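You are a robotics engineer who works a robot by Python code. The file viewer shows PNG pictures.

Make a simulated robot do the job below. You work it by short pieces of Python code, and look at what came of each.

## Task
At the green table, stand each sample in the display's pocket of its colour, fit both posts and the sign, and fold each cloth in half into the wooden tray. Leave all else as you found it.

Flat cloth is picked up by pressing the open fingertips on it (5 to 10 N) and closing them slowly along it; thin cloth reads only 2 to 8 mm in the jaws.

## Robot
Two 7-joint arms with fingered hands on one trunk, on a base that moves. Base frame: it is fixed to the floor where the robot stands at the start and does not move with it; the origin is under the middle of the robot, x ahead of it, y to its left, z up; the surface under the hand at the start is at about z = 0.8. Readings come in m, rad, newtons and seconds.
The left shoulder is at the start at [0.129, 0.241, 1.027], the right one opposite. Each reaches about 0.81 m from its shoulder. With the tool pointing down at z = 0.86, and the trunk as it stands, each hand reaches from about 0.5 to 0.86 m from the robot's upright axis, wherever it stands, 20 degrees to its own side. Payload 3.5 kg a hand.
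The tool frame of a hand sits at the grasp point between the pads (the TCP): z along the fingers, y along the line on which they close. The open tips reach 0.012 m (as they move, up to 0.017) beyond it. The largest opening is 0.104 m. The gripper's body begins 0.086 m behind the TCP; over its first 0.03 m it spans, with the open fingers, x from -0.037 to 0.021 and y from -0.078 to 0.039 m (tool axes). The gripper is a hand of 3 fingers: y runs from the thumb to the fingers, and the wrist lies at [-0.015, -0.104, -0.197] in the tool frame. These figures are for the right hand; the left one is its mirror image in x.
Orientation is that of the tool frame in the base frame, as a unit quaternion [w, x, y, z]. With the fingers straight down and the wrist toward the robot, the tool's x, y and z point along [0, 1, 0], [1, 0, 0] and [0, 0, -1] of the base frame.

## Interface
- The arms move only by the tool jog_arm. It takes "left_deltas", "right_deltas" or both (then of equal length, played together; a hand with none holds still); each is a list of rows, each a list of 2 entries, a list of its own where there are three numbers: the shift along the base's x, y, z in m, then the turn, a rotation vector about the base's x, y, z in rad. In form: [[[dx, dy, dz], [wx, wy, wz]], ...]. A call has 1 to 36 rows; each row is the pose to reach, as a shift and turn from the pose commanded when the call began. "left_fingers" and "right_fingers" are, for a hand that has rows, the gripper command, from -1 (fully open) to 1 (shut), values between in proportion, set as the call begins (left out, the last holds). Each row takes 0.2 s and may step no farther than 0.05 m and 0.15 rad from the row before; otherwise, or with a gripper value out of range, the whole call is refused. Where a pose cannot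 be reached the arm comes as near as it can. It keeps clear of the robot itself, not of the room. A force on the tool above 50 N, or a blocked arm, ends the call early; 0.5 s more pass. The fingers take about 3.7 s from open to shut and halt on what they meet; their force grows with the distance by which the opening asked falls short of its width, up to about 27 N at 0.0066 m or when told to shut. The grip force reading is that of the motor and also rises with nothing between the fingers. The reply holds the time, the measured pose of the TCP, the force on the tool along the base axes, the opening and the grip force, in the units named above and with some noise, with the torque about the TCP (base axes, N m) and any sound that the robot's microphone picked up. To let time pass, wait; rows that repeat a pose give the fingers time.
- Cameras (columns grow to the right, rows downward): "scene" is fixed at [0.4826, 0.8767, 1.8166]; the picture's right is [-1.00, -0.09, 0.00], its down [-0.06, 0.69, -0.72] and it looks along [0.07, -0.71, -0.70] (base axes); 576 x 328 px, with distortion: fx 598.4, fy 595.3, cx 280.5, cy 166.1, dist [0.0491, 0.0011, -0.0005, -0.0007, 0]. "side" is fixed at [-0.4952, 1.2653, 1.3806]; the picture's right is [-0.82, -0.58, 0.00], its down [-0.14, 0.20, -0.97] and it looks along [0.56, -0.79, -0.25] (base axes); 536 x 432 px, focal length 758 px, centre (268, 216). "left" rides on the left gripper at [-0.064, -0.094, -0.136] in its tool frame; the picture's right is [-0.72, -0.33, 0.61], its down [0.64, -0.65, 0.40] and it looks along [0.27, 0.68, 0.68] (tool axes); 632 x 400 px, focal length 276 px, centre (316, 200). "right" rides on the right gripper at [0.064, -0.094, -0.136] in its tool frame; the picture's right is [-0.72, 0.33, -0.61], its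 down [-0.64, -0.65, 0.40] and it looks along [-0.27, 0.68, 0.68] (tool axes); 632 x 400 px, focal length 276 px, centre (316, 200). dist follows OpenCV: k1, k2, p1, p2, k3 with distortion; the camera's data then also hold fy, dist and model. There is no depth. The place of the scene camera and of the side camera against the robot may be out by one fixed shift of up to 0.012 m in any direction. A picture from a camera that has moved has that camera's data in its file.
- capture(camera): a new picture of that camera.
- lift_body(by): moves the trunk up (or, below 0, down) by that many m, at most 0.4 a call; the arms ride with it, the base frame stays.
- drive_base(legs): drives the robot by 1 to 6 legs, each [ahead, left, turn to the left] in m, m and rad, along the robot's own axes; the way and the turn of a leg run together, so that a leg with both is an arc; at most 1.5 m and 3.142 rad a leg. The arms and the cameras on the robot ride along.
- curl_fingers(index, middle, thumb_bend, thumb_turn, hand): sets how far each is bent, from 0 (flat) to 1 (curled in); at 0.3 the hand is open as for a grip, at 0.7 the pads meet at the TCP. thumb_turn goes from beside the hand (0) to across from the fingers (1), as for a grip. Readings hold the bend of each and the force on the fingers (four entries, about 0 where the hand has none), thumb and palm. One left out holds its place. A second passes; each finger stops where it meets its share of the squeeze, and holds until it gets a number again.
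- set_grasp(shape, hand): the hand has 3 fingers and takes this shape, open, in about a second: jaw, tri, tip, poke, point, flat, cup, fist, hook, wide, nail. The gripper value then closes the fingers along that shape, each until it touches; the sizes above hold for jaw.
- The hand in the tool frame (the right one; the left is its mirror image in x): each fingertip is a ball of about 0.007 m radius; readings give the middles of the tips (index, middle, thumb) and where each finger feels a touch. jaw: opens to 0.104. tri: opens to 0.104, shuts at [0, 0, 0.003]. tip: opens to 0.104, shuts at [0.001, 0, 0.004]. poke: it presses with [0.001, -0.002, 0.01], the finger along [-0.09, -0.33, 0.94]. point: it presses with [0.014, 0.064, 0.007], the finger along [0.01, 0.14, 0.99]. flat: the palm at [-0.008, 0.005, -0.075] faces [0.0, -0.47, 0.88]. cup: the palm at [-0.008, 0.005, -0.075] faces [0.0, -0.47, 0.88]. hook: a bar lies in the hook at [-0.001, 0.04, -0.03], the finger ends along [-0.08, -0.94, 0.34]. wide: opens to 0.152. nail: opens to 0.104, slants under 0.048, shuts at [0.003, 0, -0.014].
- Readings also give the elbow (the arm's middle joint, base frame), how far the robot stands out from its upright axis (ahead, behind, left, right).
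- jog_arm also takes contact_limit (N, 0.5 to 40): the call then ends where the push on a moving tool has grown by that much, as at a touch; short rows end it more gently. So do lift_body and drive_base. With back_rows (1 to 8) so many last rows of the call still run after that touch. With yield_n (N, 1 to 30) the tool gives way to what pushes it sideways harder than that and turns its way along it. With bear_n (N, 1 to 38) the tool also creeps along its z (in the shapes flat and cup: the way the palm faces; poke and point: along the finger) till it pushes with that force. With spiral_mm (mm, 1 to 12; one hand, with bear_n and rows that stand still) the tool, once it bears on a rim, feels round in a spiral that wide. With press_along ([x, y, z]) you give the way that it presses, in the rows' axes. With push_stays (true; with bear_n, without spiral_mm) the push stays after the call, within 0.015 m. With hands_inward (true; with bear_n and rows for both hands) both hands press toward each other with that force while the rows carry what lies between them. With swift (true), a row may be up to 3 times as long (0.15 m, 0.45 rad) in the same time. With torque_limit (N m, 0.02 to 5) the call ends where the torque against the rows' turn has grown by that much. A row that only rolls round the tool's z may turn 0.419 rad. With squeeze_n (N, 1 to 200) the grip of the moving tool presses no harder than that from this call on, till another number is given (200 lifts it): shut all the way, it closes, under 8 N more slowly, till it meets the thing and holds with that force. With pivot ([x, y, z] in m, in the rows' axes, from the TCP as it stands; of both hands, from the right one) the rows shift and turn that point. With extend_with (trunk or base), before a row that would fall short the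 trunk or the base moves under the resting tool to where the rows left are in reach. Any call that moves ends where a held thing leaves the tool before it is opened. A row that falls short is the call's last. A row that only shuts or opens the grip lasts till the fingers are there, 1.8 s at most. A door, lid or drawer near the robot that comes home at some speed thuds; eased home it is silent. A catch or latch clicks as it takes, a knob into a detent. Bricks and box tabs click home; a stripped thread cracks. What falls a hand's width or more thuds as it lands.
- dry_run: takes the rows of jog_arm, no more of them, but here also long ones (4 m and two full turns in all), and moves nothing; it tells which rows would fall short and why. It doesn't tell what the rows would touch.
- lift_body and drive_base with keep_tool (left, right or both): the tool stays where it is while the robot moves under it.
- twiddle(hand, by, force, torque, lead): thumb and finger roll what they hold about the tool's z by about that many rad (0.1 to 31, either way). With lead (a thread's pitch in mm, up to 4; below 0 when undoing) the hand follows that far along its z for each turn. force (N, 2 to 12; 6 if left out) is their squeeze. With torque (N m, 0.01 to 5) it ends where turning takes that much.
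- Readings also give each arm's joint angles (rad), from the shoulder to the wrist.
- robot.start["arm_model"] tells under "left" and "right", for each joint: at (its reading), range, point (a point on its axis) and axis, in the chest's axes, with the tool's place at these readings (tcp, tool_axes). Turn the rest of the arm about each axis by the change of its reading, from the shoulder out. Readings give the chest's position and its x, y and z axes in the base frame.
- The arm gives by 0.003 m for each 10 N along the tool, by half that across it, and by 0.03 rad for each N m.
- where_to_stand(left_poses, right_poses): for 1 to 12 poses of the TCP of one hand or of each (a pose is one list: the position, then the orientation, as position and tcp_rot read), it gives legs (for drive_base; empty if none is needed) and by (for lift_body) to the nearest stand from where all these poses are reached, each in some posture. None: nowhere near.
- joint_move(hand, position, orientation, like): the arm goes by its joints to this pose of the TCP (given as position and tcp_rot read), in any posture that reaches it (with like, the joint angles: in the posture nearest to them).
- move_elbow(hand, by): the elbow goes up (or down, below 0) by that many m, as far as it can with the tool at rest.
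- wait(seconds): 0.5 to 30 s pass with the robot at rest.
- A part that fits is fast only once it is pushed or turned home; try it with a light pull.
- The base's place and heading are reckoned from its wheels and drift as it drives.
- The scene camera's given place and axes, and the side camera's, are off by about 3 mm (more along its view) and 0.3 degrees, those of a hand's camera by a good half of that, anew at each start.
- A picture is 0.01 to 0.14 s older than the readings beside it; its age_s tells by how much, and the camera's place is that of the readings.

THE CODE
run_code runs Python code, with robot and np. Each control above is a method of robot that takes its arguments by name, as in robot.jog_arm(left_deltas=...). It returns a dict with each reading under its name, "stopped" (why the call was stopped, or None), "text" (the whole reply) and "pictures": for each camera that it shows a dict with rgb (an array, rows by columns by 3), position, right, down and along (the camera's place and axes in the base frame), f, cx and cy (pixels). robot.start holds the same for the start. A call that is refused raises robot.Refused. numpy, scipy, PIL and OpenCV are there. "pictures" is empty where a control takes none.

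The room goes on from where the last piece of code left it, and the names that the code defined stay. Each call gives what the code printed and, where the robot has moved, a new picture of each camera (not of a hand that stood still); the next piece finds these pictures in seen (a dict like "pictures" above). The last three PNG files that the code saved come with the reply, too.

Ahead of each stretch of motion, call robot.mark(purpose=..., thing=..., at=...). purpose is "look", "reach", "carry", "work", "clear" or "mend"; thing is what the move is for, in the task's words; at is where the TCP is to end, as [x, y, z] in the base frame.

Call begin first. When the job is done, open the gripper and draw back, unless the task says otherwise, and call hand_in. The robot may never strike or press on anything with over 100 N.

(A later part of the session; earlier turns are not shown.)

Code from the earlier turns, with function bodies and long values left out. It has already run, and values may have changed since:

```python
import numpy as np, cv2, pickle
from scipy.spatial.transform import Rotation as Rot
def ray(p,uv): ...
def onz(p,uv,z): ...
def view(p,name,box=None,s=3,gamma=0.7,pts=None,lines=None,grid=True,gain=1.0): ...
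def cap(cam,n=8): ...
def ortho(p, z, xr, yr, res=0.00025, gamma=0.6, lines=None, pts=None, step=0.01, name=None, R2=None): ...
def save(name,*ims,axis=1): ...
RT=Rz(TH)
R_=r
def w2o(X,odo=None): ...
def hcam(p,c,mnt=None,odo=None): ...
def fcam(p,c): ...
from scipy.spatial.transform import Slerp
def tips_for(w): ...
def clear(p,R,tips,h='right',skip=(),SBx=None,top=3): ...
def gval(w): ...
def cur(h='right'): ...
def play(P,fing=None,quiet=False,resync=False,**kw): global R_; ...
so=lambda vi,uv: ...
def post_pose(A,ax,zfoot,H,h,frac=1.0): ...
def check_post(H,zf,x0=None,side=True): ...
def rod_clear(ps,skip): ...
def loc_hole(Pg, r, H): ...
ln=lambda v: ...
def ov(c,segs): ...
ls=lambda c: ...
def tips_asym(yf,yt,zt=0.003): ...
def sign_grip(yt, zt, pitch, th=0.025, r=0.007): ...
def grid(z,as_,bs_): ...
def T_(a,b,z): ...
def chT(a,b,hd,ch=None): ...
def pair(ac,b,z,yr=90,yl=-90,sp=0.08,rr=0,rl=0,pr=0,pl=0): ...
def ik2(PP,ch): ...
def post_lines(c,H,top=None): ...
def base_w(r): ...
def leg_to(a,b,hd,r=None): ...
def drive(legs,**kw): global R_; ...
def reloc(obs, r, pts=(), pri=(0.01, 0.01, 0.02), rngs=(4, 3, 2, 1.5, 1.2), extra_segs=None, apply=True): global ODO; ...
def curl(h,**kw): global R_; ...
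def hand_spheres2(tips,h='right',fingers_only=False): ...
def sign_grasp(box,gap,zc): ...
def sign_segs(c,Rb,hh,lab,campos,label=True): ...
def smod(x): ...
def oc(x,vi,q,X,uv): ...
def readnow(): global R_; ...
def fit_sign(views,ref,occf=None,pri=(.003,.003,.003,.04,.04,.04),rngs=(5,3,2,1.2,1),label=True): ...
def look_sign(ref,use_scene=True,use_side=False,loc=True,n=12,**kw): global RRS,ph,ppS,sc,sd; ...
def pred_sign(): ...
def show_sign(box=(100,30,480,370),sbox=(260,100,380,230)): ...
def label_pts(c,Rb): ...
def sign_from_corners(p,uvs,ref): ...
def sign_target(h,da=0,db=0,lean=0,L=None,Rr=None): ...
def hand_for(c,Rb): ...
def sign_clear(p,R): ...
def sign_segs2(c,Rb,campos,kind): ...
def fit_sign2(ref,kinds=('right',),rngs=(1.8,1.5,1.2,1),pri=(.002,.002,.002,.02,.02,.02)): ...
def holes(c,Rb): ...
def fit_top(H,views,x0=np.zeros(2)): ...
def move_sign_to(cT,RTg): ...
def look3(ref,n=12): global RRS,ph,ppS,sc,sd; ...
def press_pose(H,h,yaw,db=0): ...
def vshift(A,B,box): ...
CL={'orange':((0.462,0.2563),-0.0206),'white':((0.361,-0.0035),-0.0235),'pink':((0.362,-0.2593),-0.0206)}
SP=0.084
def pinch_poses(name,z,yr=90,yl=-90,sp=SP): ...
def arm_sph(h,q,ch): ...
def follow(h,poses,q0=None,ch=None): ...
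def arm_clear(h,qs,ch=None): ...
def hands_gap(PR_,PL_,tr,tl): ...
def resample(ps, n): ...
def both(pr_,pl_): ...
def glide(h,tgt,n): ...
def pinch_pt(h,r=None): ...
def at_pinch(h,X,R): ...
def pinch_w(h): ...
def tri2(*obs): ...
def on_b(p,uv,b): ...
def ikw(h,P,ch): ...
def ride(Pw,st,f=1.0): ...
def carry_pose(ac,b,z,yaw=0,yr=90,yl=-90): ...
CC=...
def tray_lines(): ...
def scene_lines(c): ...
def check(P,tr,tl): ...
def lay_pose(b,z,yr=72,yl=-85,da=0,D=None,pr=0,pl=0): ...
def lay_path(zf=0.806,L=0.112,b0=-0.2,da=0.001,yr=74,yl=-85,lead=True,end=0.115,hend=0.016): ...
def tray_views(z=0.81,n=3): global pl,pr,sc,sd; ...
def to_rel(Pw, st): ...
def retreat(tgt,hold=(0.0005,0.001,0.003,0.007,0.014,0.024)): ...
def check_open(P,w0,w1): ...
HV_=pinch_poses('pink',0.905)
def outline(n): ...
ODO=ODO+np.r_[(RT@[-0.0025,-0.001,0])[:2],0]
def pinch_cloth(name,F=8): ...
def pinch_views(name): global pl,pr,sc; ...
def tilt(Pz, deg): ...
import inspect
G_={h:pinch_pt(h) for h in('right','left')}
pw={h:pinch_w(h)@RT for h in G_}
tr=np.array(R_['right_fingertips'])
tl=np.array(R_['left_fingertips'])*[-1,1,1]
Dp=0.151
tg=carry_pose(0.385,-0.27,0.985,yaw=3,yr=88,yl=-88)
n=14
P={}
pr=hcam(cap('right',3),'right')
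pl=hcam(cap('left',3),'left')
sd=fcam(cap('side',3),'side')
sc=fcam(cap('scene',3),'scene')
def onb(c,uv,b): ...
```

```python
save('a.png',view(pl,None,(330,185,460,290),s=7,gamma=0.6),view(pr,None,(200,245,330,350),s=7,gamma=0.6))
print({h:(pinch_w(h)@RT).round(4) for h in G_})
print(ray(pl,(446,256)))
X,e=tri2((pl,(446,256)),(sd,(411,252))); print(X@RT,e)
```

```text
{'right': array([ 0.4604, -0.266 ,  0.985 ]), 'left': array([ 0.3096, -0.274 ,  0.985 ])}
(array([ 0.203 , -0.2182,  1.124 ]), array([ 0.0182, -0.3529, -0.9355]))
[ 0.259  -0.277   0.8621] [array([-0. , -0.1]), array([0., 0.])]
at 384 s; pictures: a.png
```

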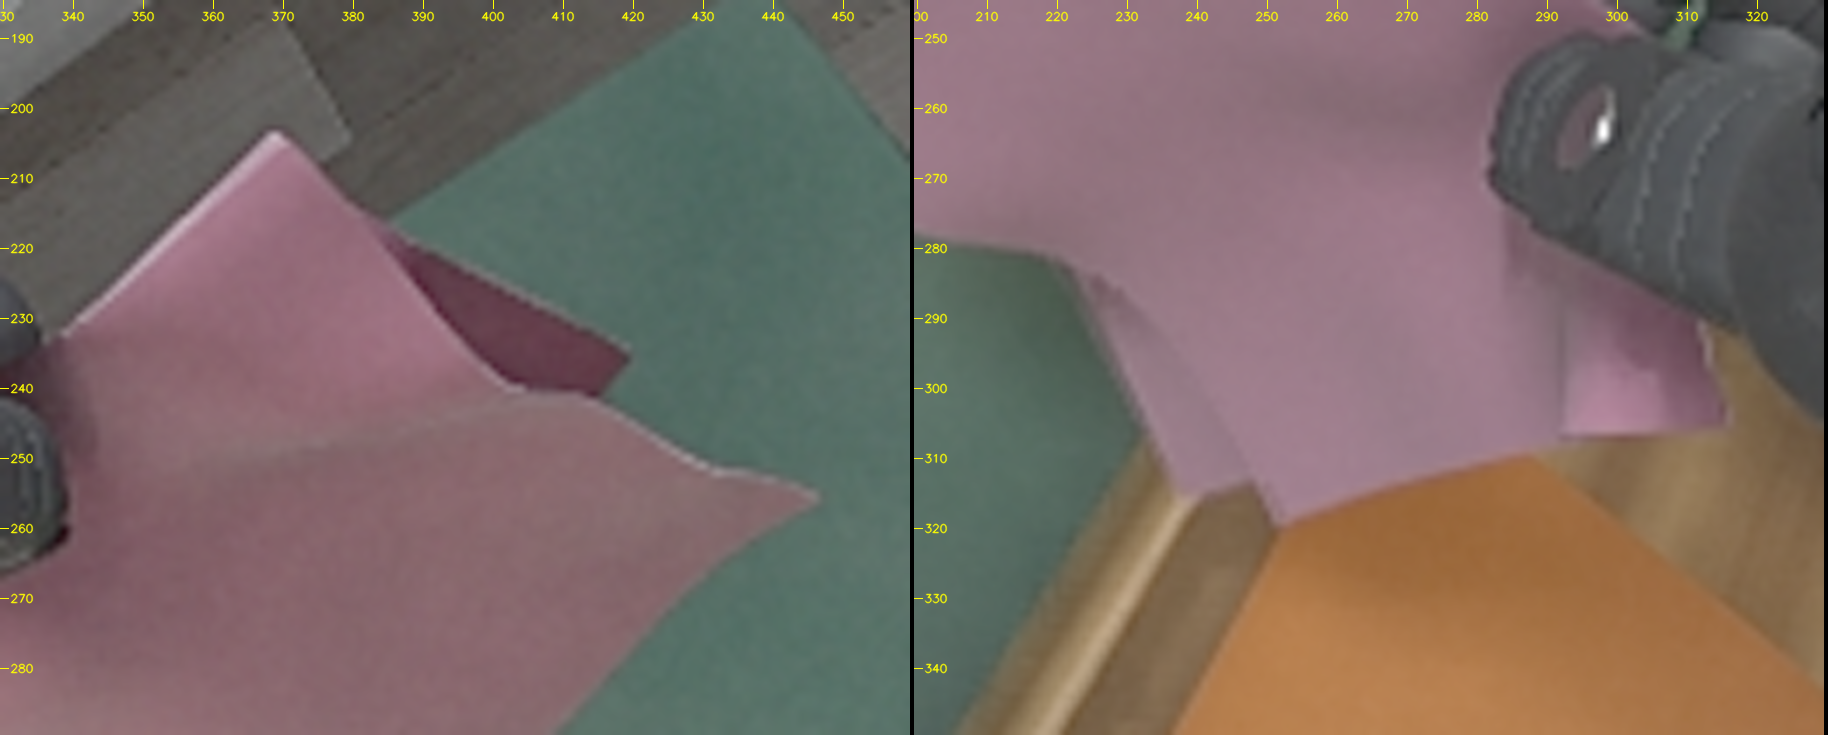

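```python
def along(c,uv,zs):
    o,d=ray(c,uv)
    for z in zs: print('  ',((o+d*(z-o[2])/d[2])@RT).round(4))
X,e=tri2((pr,(237.5,315.5)),(sd,(336.5,234))); print('far +b',X@RT,e)
print('far -b'); along(pr,(252,320),(0.86,0.87,0.88,0.89))
print('near -b'); along(pl,(420,235),(0.86,0.87,0.88,0.89))
print('near top'); along(pl,(369,203),(0.96,0.97,0.98))
print('far top'); along(pr,(316,306),(0.96,0.97,0.98))
def onplane_b(c,uv,b):
    o,d=ray(c,uv); o=o@RT; d=d@RT; return o+d*(b-o[1])/d[1]
for uv in[(336.5,234),(343,239),(360,243.5),(380,248),(395,250),(411,252)]: print(uv,onplane_b(sd,uv,-0.272).round(4))
```

```text
far +b [ 0.4842 -0.2746  0.8619] [array([-0.2, -0. ]), array([-0., -0.])]
far -b
   [ 0.5    -0.2698  0.86  ]
   [ 0.4961 -0.2732  0.87  ]
   [ 0.4922 -0.2766  0.88  ]
   [ 0.4884 -0.28    0.89  ]
near -b
   [ 0.2688 -0.3081  0.86  ]
   [ 0.2676 -0.3033  0.87  ]
   [ 0.2664 -0.2985  0.88  ]
   [ 0.2652 -0.2936  0.89  ]
near top
   [ 0.2756 -0.302   0.96  ]
   [ 0.2733 -0.2946  0.97  ]
   [ 0.271  -0.2872  0.98  ]
far top
   [ 0.4994 -0.2712  0.96  ]
   [ 0.4932 -0.2766  0.97  ]
   [ 0.487 -0.282  0.98 ]
(336.5, 234) [ 0.4818 -0.272   0.8628]
(343, 239) [ 0.4602 -0.272   0.8539]
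(360, 243.5) [ 0.4059 -0.272   0.8534]
(380, 248) [ 0.3447 -0.272   0.8547]
(395, 250) [ 0.3008 -0.272   0.8591]
(411, 252) [ 0.2556 -0.272   0.8639]
at 384 s; pictures: none, as the robot has not moved
```

```python
SK=(0.008,-0.24,8.5)
lg=leg_to(*SK); print(lg)
robot.mark(purpose='carry',thing='pink cloth',at=[float(x) for x in ride(cur('right'),SK)[0]])
drive([lg])
pr=hcam(cap('right',3),'right'); pl=hcam(cap('left',3),'left'); sd=fcam(cap('side',3),'side'); sc=fcam(cap('scene',3),'scene')
rim=np.array([T_(a,b,0.835) for a,b in[(0.498,-0.168),(0.773,-0.168),(0.773,-0.359),(0.498,-0.359),(0.498,-0.168)]])
save('a.png',*[ortho(c,0.835,(0.45,0.80),(-0.40,-0.12),res=0.0004,R2=RT,step=0.02,lines=[rim]) for c in(pr,pl)])
print({h:(pinch_w(h)@RT).round(4) for h in G_})
```

```text
[0.16553436123838472, -0.003431540052593891, -0.0007850706052840821]
t 387.0 stopped None
left p [0.4227, -0.3311, 0.9873] F [0.2, -0.4, 0.4] M [0.09, -0.01, -0.02] w 0.0006 gf 14.6 bend [0.66, 0.69, 0.7, 1.0] ff [0.0, 0.0, 0.1, 0.0, 0.0, 0.1]
right p [0.5742, -0.3516, 0.9856] F [-0.4, -0.3, -0.4] M [0.06, -0.07, -0.01] w 0.0036 gf 15.2 bend [0.71, 0.72, 0.65, 1.0] ff [0.0, 0.1, 0.0, 0.0, 0.1, 0.1]
base (a,b,hd) [ 0.0069 -0.2393  0.    ] 8.66
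{'right': array([ 0.6224, -0.2468,  0.984 ]), 'left': array([ 0.4714, -0.2544,  0.9845])}
at 389 s; pictures: scene, right, left, side, a.png
```

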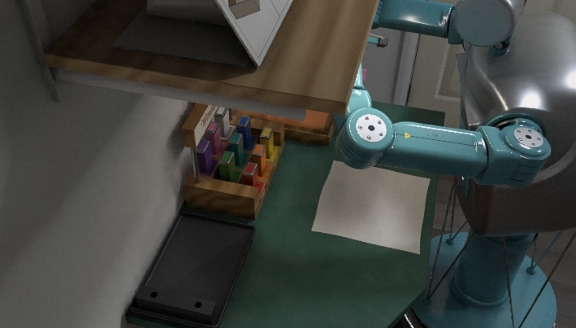

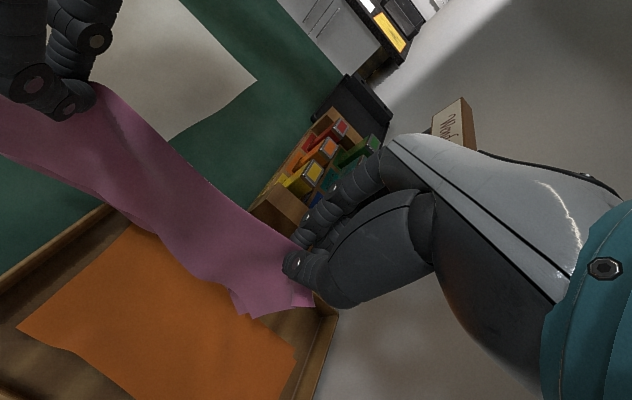

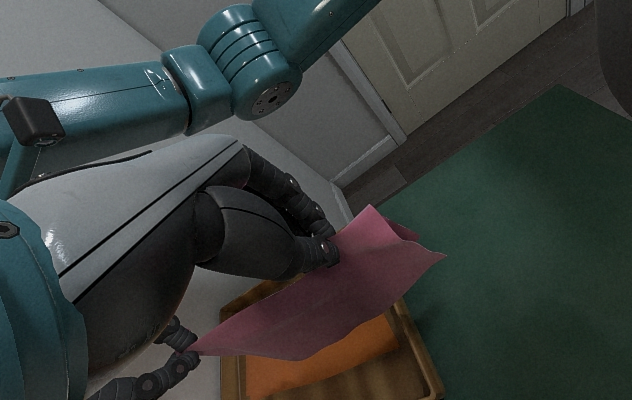

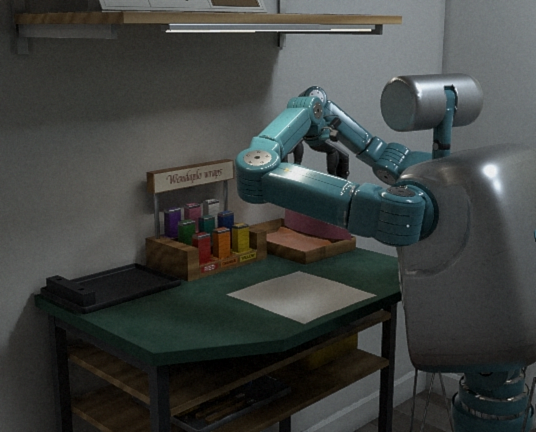

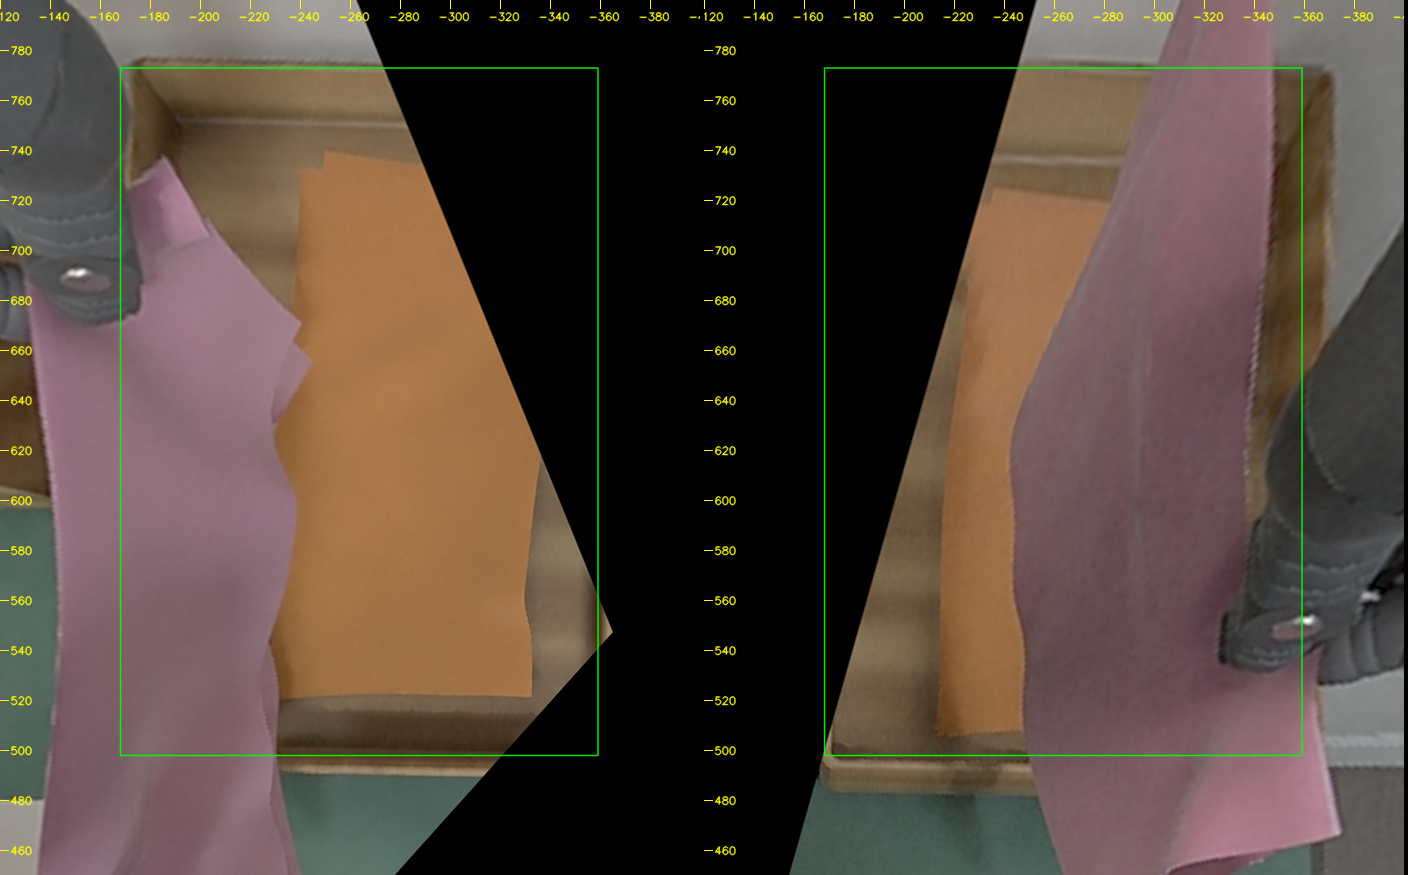

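```python
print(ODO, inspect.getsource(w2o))
tr=np.array(R_['right_fingertips']); tl=np.array(R_['left_fingertips'])*[-1,1,1]
ODO[:2]=np.array(ODO[:2])+T_(0,0.004,0)[:2]
print({h:(pinch_w(h)@RT).round(4) for h in G_})
pr=hcam(cap('right',2),'right'); pl=hcam(cap('left',2),'left')
save('a.png',*[ortho(c,0.835,(0.45,0.80),(-0.40,-0.12),res=0.0005,R2=RT,step=0.02,lines=[rim]) for c in(pr,pl)])
P=lay_path(zf=0.810,L=0.122,b0=-0.199,da=0.008,end=0.119,hend=0.017)
check(P,tr,tl)
for a in P['right']: print(((a[0]+a[1]@G_['right'])@RT).round(4))
```

```text
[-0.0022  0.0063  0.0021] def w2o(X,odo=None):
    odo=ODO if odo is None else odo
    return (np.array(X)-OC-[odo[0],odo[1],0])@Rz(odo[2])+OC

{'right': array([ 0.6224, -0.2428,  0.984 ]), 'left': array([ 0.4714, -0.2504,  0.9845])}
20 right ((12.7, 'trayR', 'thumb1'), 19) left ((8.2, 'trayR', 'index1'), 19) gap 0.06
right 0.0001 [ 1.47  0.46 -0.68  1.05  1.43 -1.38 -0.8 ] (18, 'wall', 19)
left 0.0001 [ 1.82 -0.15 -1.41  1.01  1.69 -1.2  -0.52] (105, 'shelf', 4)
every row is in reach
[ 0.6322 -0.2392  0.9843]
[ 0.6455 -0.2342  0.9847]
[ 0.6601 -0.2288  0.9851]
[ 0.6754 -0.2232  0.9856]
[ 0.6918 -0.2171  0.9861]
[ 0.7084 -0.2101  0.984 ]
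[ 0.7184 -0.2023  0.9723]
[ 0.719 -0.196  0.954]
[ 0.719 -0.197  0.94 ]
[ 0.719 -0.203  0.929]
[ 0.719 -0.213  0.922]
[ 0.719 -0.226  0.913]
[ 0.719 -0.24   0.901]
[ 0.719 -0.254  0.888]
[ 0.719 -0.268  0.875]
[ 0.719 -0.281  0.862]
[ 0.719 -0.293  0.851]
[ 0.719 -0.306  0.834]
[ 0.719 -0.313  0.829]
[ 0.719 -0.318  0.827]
at 389 s; pictures: scene, side, a.png
```

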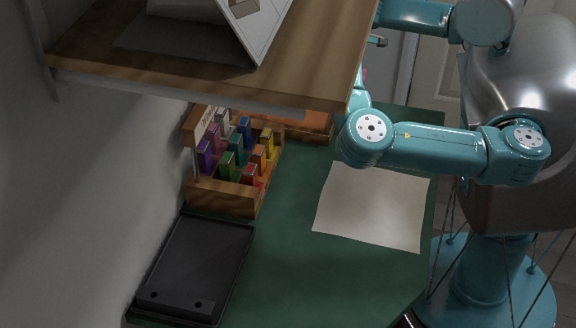

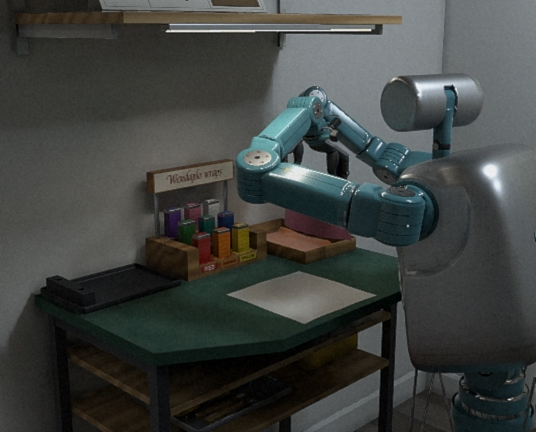

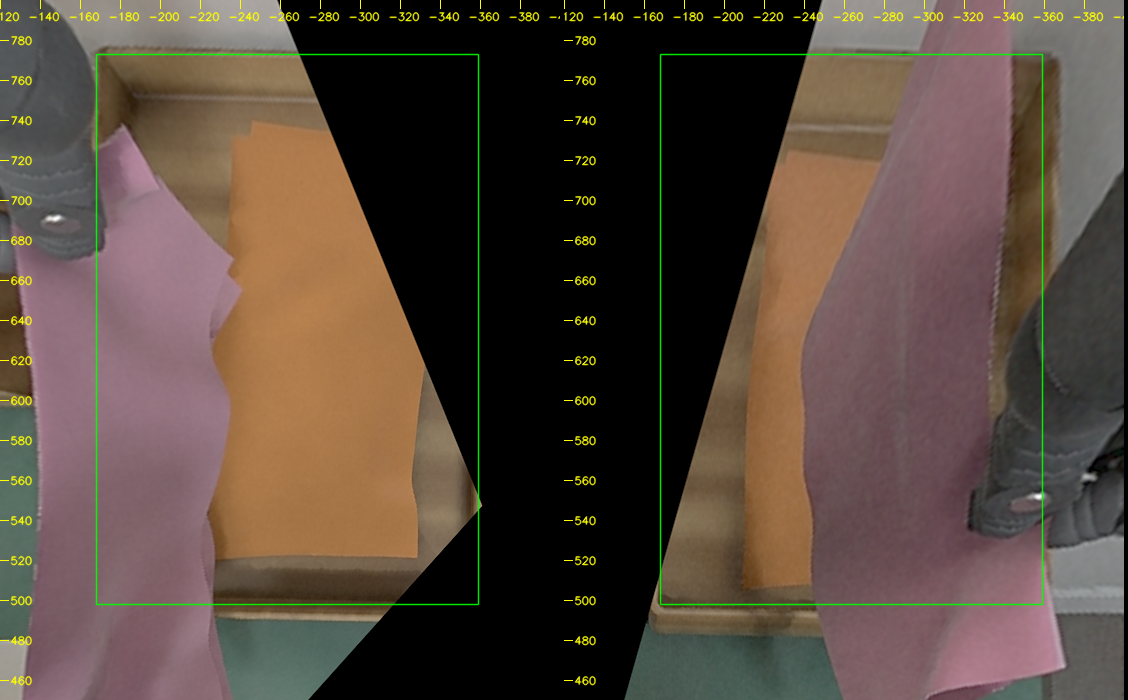

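```python
robot.mark(purpose='work',thing='pink cloth',at=[float(x) for x in P['right'][-1][0]])
play(P,resync=True)
tray_views()
```

```text
right err mm [-0.1  0.3  0.9] deg [-0.2  -0.11 -0.02]
left err mm [-0.1  0.2 -0.1] deg [-0.15 -0.07 -0.13]
t 393.8 stopped None
right p [0.6572, -0.4428, 0.83] F [0.1, 0.5, 0.0] M [-0.04, 0.04, 0.01] w 0.0036 gf 14.8 bend [0.71, 0.72, 0.65, 1.0] ff [0.0, 0.1, 0.0, 0.1, 0.1, 0.0]
left p [0.5061, -0.4144, 0.8302] F [0.1, 0.1, 0.3] M [-0.02, -0.02, 0.01] w 0.0006 gf 15.3 bend [0.66, 0.69, 0.7, 1.0] ff [0.1, 0.0, 0.1, 0.0, 0.1, 0.0]
left joints allow a turn about the tool's z of: [0.349, -1.745] | right joints allow a turn about the tool's z of: [1.047, -0.349]
at 394 s; pictures: scene, right, left, side, a.png, b.png
```

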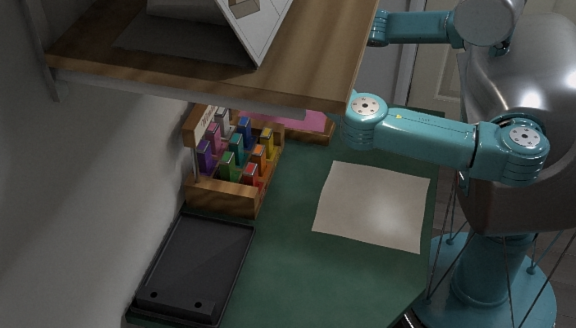

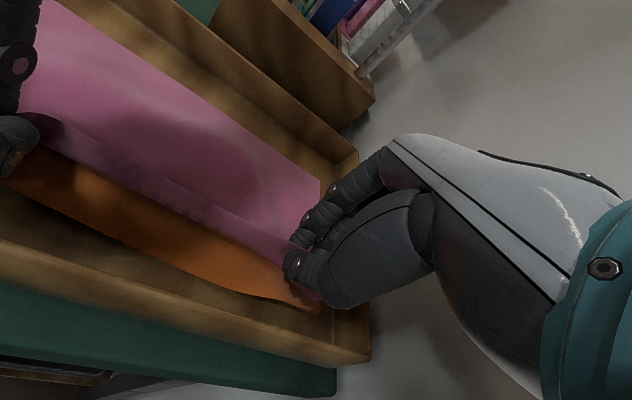

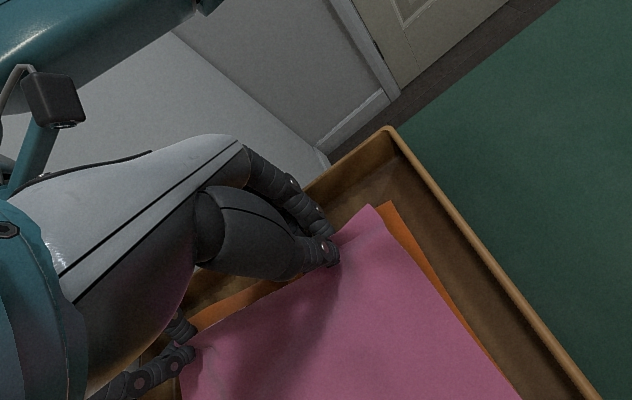

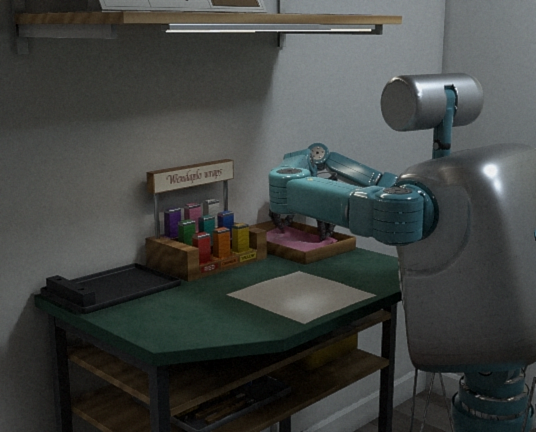

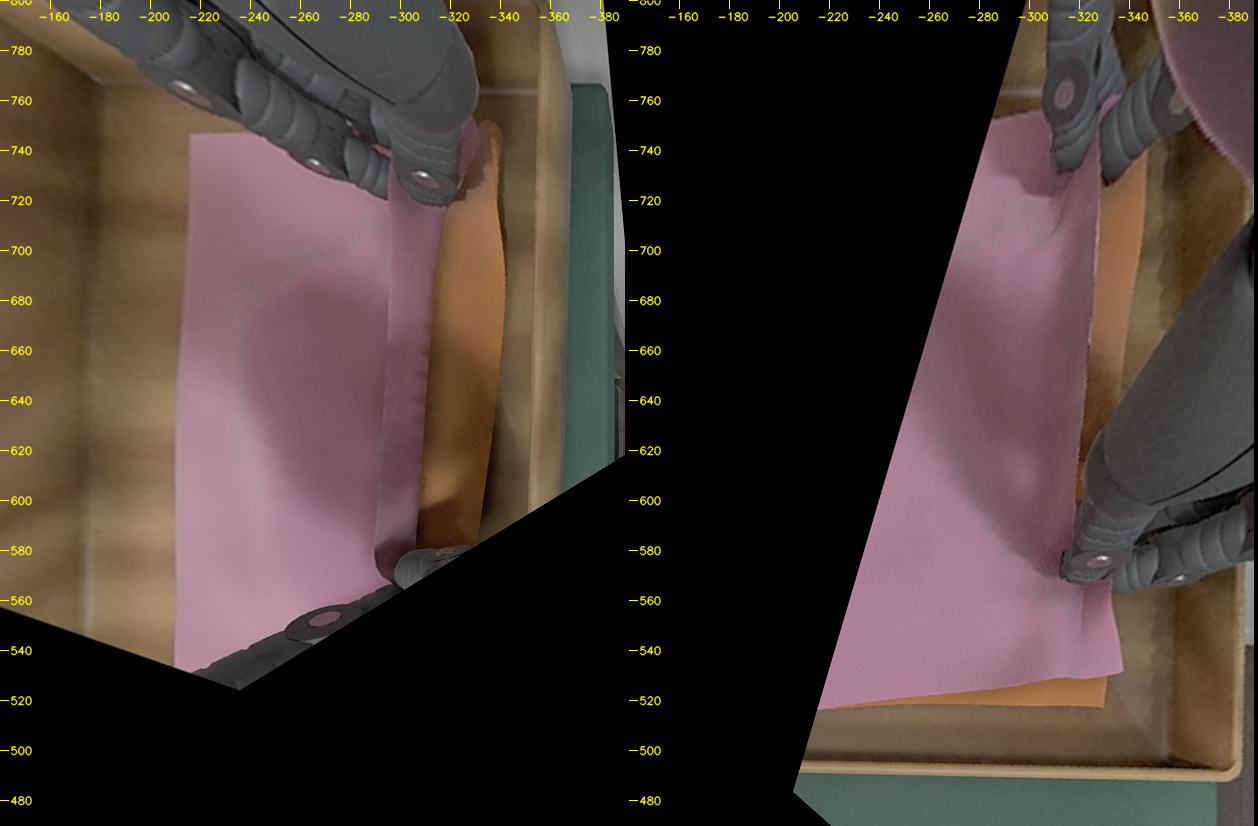

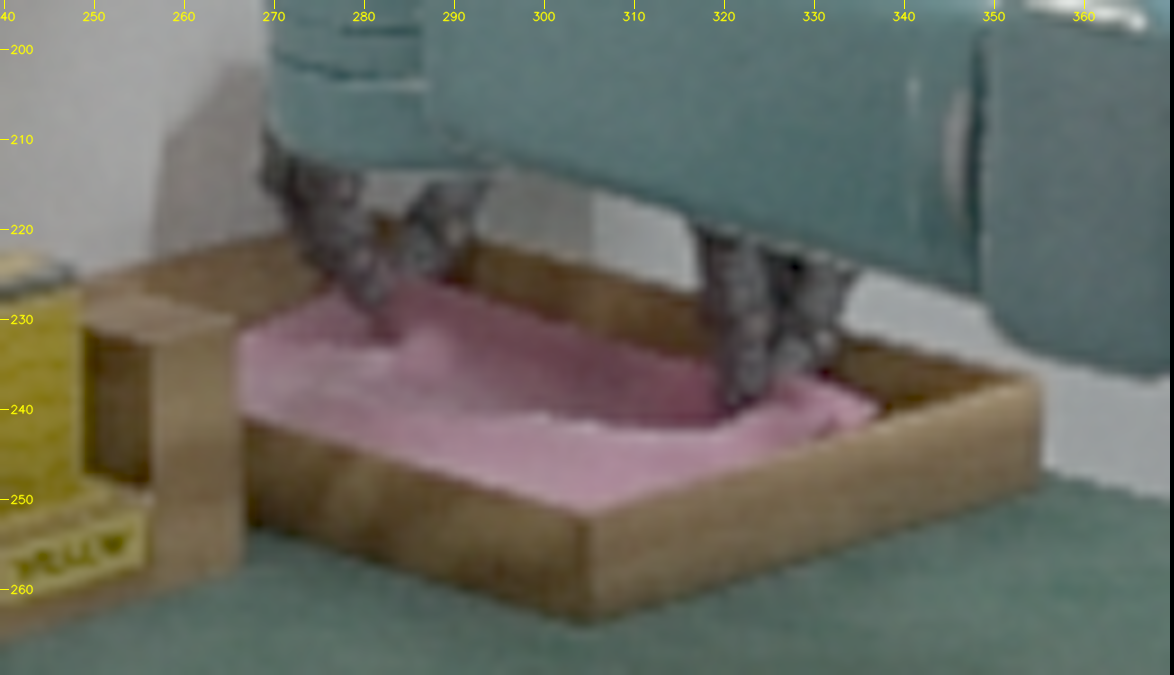

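```python
print(CL, {k:(np.array(v)).round(4) for k,v in CC.items()})
print(SP, {h:((HV_[h][0])@RT).round(3) for h in HV_})
SW=(-0.155,-0.02,6.0)
HV_=pinch_poses('white',0.905)
for h in HV_: HV_[h]=(HV_[h][0]+T_(0,-0.013,0),HV_[h][1])
tgt={h:to_rel(HV_[h],SW) for h in HV_}
print({h:(tgt[h][0]@RT).round(3) for h in tgt})
P=retreat(tgt)
check_open(P,{'right':0.0036,'left':0.0006},0.04)
tw=tips_for(0.04)
for h in tgt:
    print(h,[clear(*ride(tgt[h],SW,f),tw*([1,1,1] if h=='right' else [-1,1,1]),h,skip=('table',),top=1)[0] for f in np.linspace(0,1,8)])
    qs=follow(h,P[h]+[to_rel((HV_[h][0]-[0,0,z],HV_[h][1]),SW) for z in (0.03,0.06,0.09)]); print(max(e for q,e in qs),qs[-1][0].round(2))
print(leg_to(*SW))
```

```text
{'orange': ((0.462, 0.2563), -0.0206), 'white': ((0.361, -0.0035), -0.0235), 'pink': ((0.36, -0.259), 0.07), 'pink_g': ((0.362, -0.265), 0.0)} {'pFL': array([ 0.2133, -0.1779,  0.8025]), 'pFR': array([ 0.1698, -0.4094,  0.8025]), 'pBR': array([ 0.4027, -0.4537,  0.8025]), 'pBL': array([ 0.4455, -0.2221,  0.8025]), 'wBL': array([0.4891, 0.0302, 0.8025]), 'wBR': array([ 0.4462, -0.2014,  0.8025]), 'wFL': array([0.2569, 0.0744, 0.8025]), 'wFR': array([ 0.2134, -0.1571,  0.8025])}
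0.084 {'right': array([ 0.445, -0.261,  0.905]), 'left': array([ 0.277, -0.258,  0.905])}
{'right': array([ 0.602, -0.213,  0.905]), 'left': array([ 0.434, -0.217,  0.905])}
right (7.8, 'trayR', 'thumb1') 2
left (5.7, 'trayR', 'middle1') 2
every row is in reach
right [(39.6, 'blockR', 'middle1'), (26.0, 'blockR', 'middle2'), (38.0, 'blockR', 'middle2'), (58.1, 'blockR', 'middle2'), (67.6, 'trayL', 'thumb2'), (84.2, 'trayF', 'thumb2'), (108.4, 'trayF', 'thumb2'), (137.6, 'trayF', 'thumb2')]
4.917325423117439e-05 [ 1.38  0.36 -0.79  1.46  1.36 -1.5  -0.6 ]
left [(73.7, 'trayF', 'middle2'), (89.0, 'trayF', 'middle2'), (106.8, 'trayF', 'middle2'), (126.2, 'trayF', 'middle2'), (150.4, 'trayF', 'middle2'), (177.3, 'trayF', 'middle1'), (206.7, 'trayF', 'middle1'), (218.4, 'shelf', 'flange')]
6.907788433506875e-05 [ 1.82  0.42 -1.56  1.96  1.64 -0.95 -0.2 ]
[-0.12977946207905733, 0.23940406820680316, -0.043418301905142315]
at 394 s; pictures: scene, side
```

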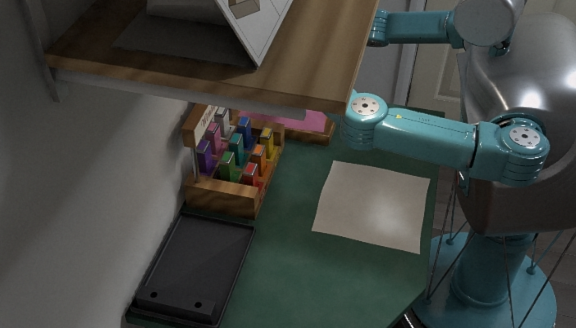

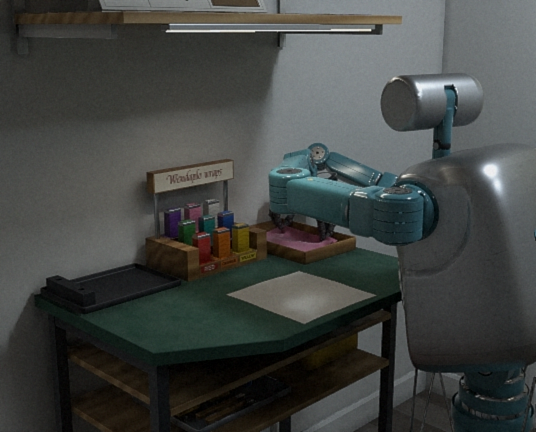

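```python
HV_=pinch_poses('white',0.92)
for h in HV_: HV_[h]=(HV_[h][0]+T_(0,-0.013,0),HV_[h][1])
tgt={h:to_rel(HV_[h],SW) for h in HV_}
P=retreat(tgt)
check_open(P,{'right':0.0036,'left':0.0006},0.04)
robot.mark(purpose='clear',thing='pink cloth',at=[float(x) for x in tgt['right'][0]])
play(P,{'right':gval(0.042),'left':gval(0.042)})
tray_views()
```

```text
right (7.8, 'trayR', 'thumb1') 2
left (5.7, 'trayR', 'middle1') 2
every row is in reach
right err mm [ 0.1 -0.4 -0.7] deg [ 0.11 -0.01  0.06]
left err mm [ 0.1 -0.3  0.3] deg [ 0.11 -0.12  0.29]
t 398.6 stopped None
right p [0.5579, -0.323, 0.9193] F [0.3, -0.3, 0.1] M [0.03, 0.03, 0.02] w 0.0414 gf 0.1 bend [0.53, 0.54, 0.54, 1.0] ff [0.0, 0.0, 0.0, 0.0, 0.0, 0.0]
left p [0.3917, -0.2981, 0.9203] F [-0.6, -0.8, 0.0] M [0.11, -0.07, 0.01] w 0.042 gf 0.1 bend [0.54, 0.53, 0.54, 1.0] ff [0.1, 0.1, 0.1, 0.0, 0.0, 0.0]
left joints allow a turn about the tool's z of: [2.618, -3.491] | right joints allow a turn about the tool's z of: [2.094, -0.873]
at 399 s; pictures: scene, right, left, side, a.png, b.png
```

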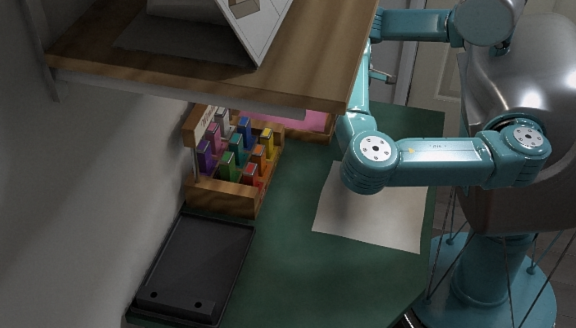

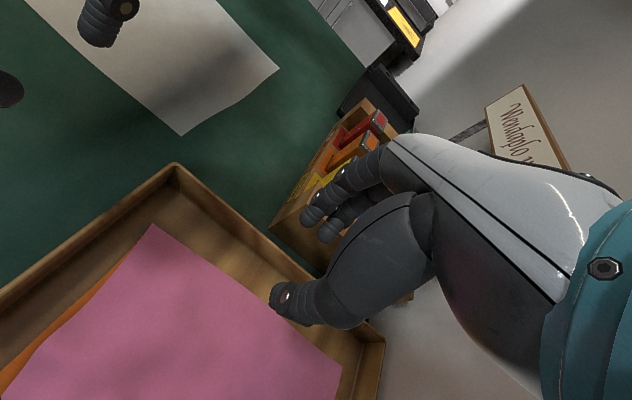

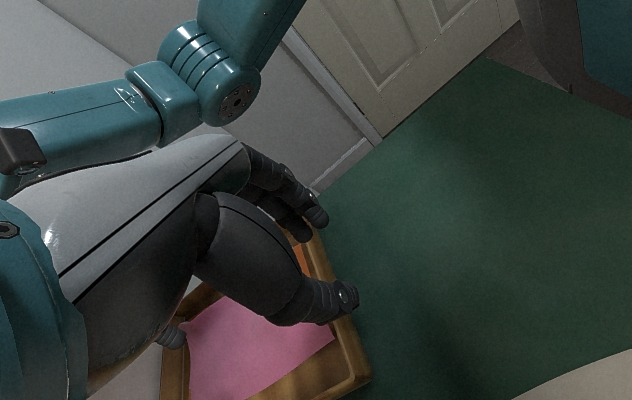

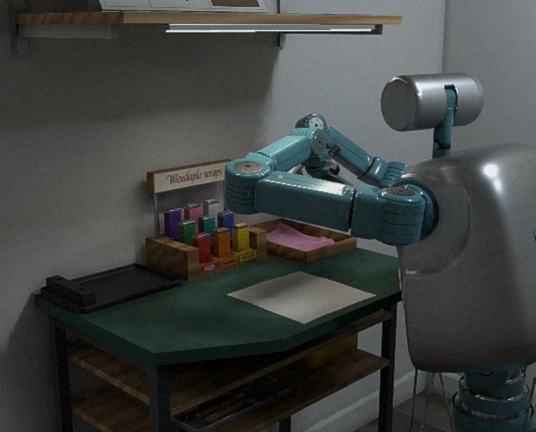

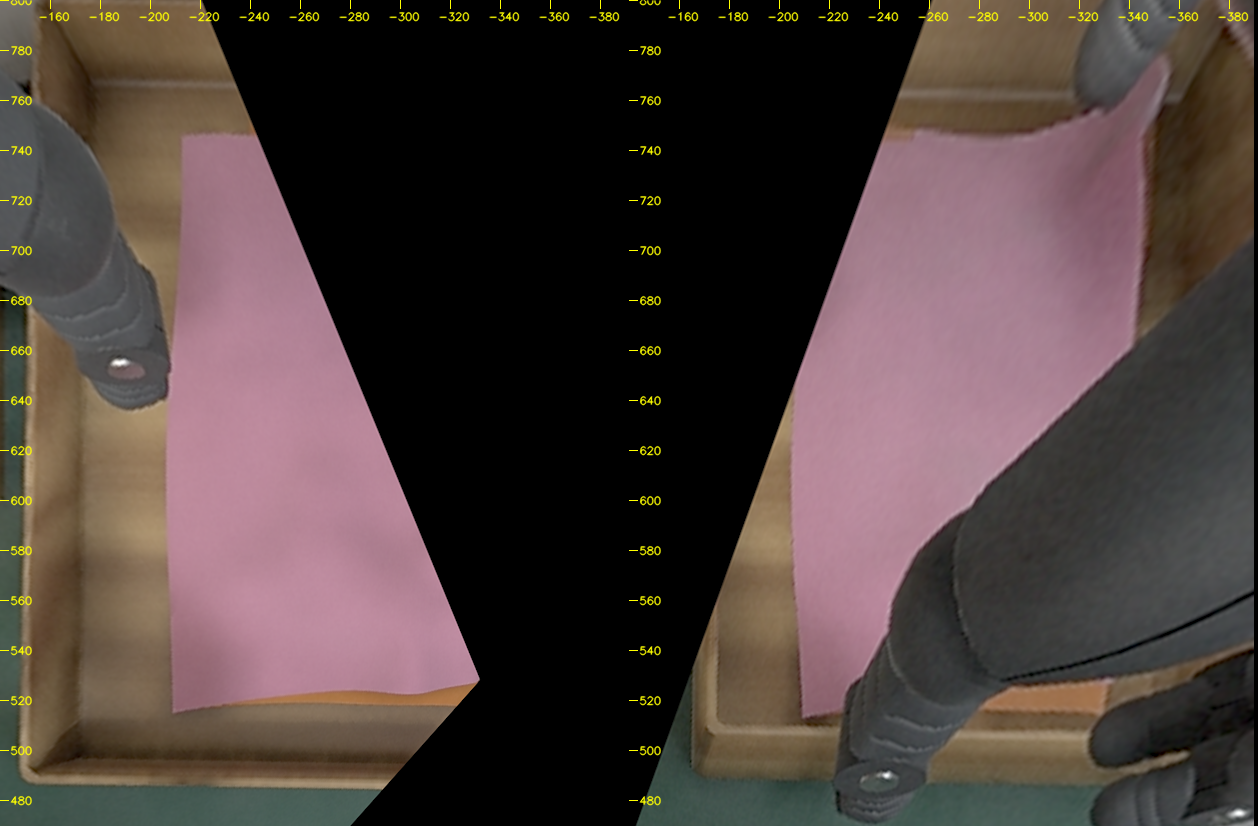

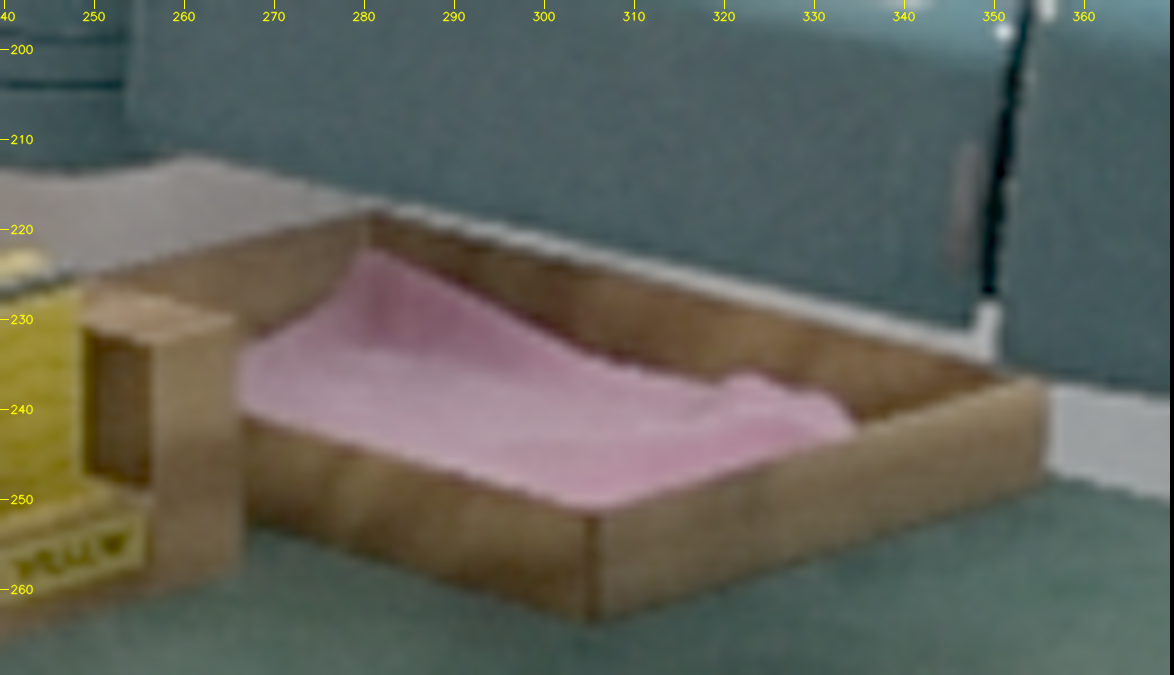

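```python
pr=hcam(cap('right',6),'right'); pl=hcam(cap('left',6),'left'); sd=fcam(cap('side',6),'side'); sc=fcam(cap('scene',6),'scene')
save('a.png',view(pl,None,(160,300,260,400),s=9,gamma=0.6),view(pr,None,(0,200,200,400),s=4.5,gamma=0.6))
save('b.png',view(sc,None,(240,100,345,150),s=14,gamma=0.6))
print(pl['position']@RT, pr['position']@RT)
```

```text
[ 0.368  -0.1247  1.0563] [ 0.54   -0.3093  1.0547]
at 399 s; pictures: a.png, b.png
```

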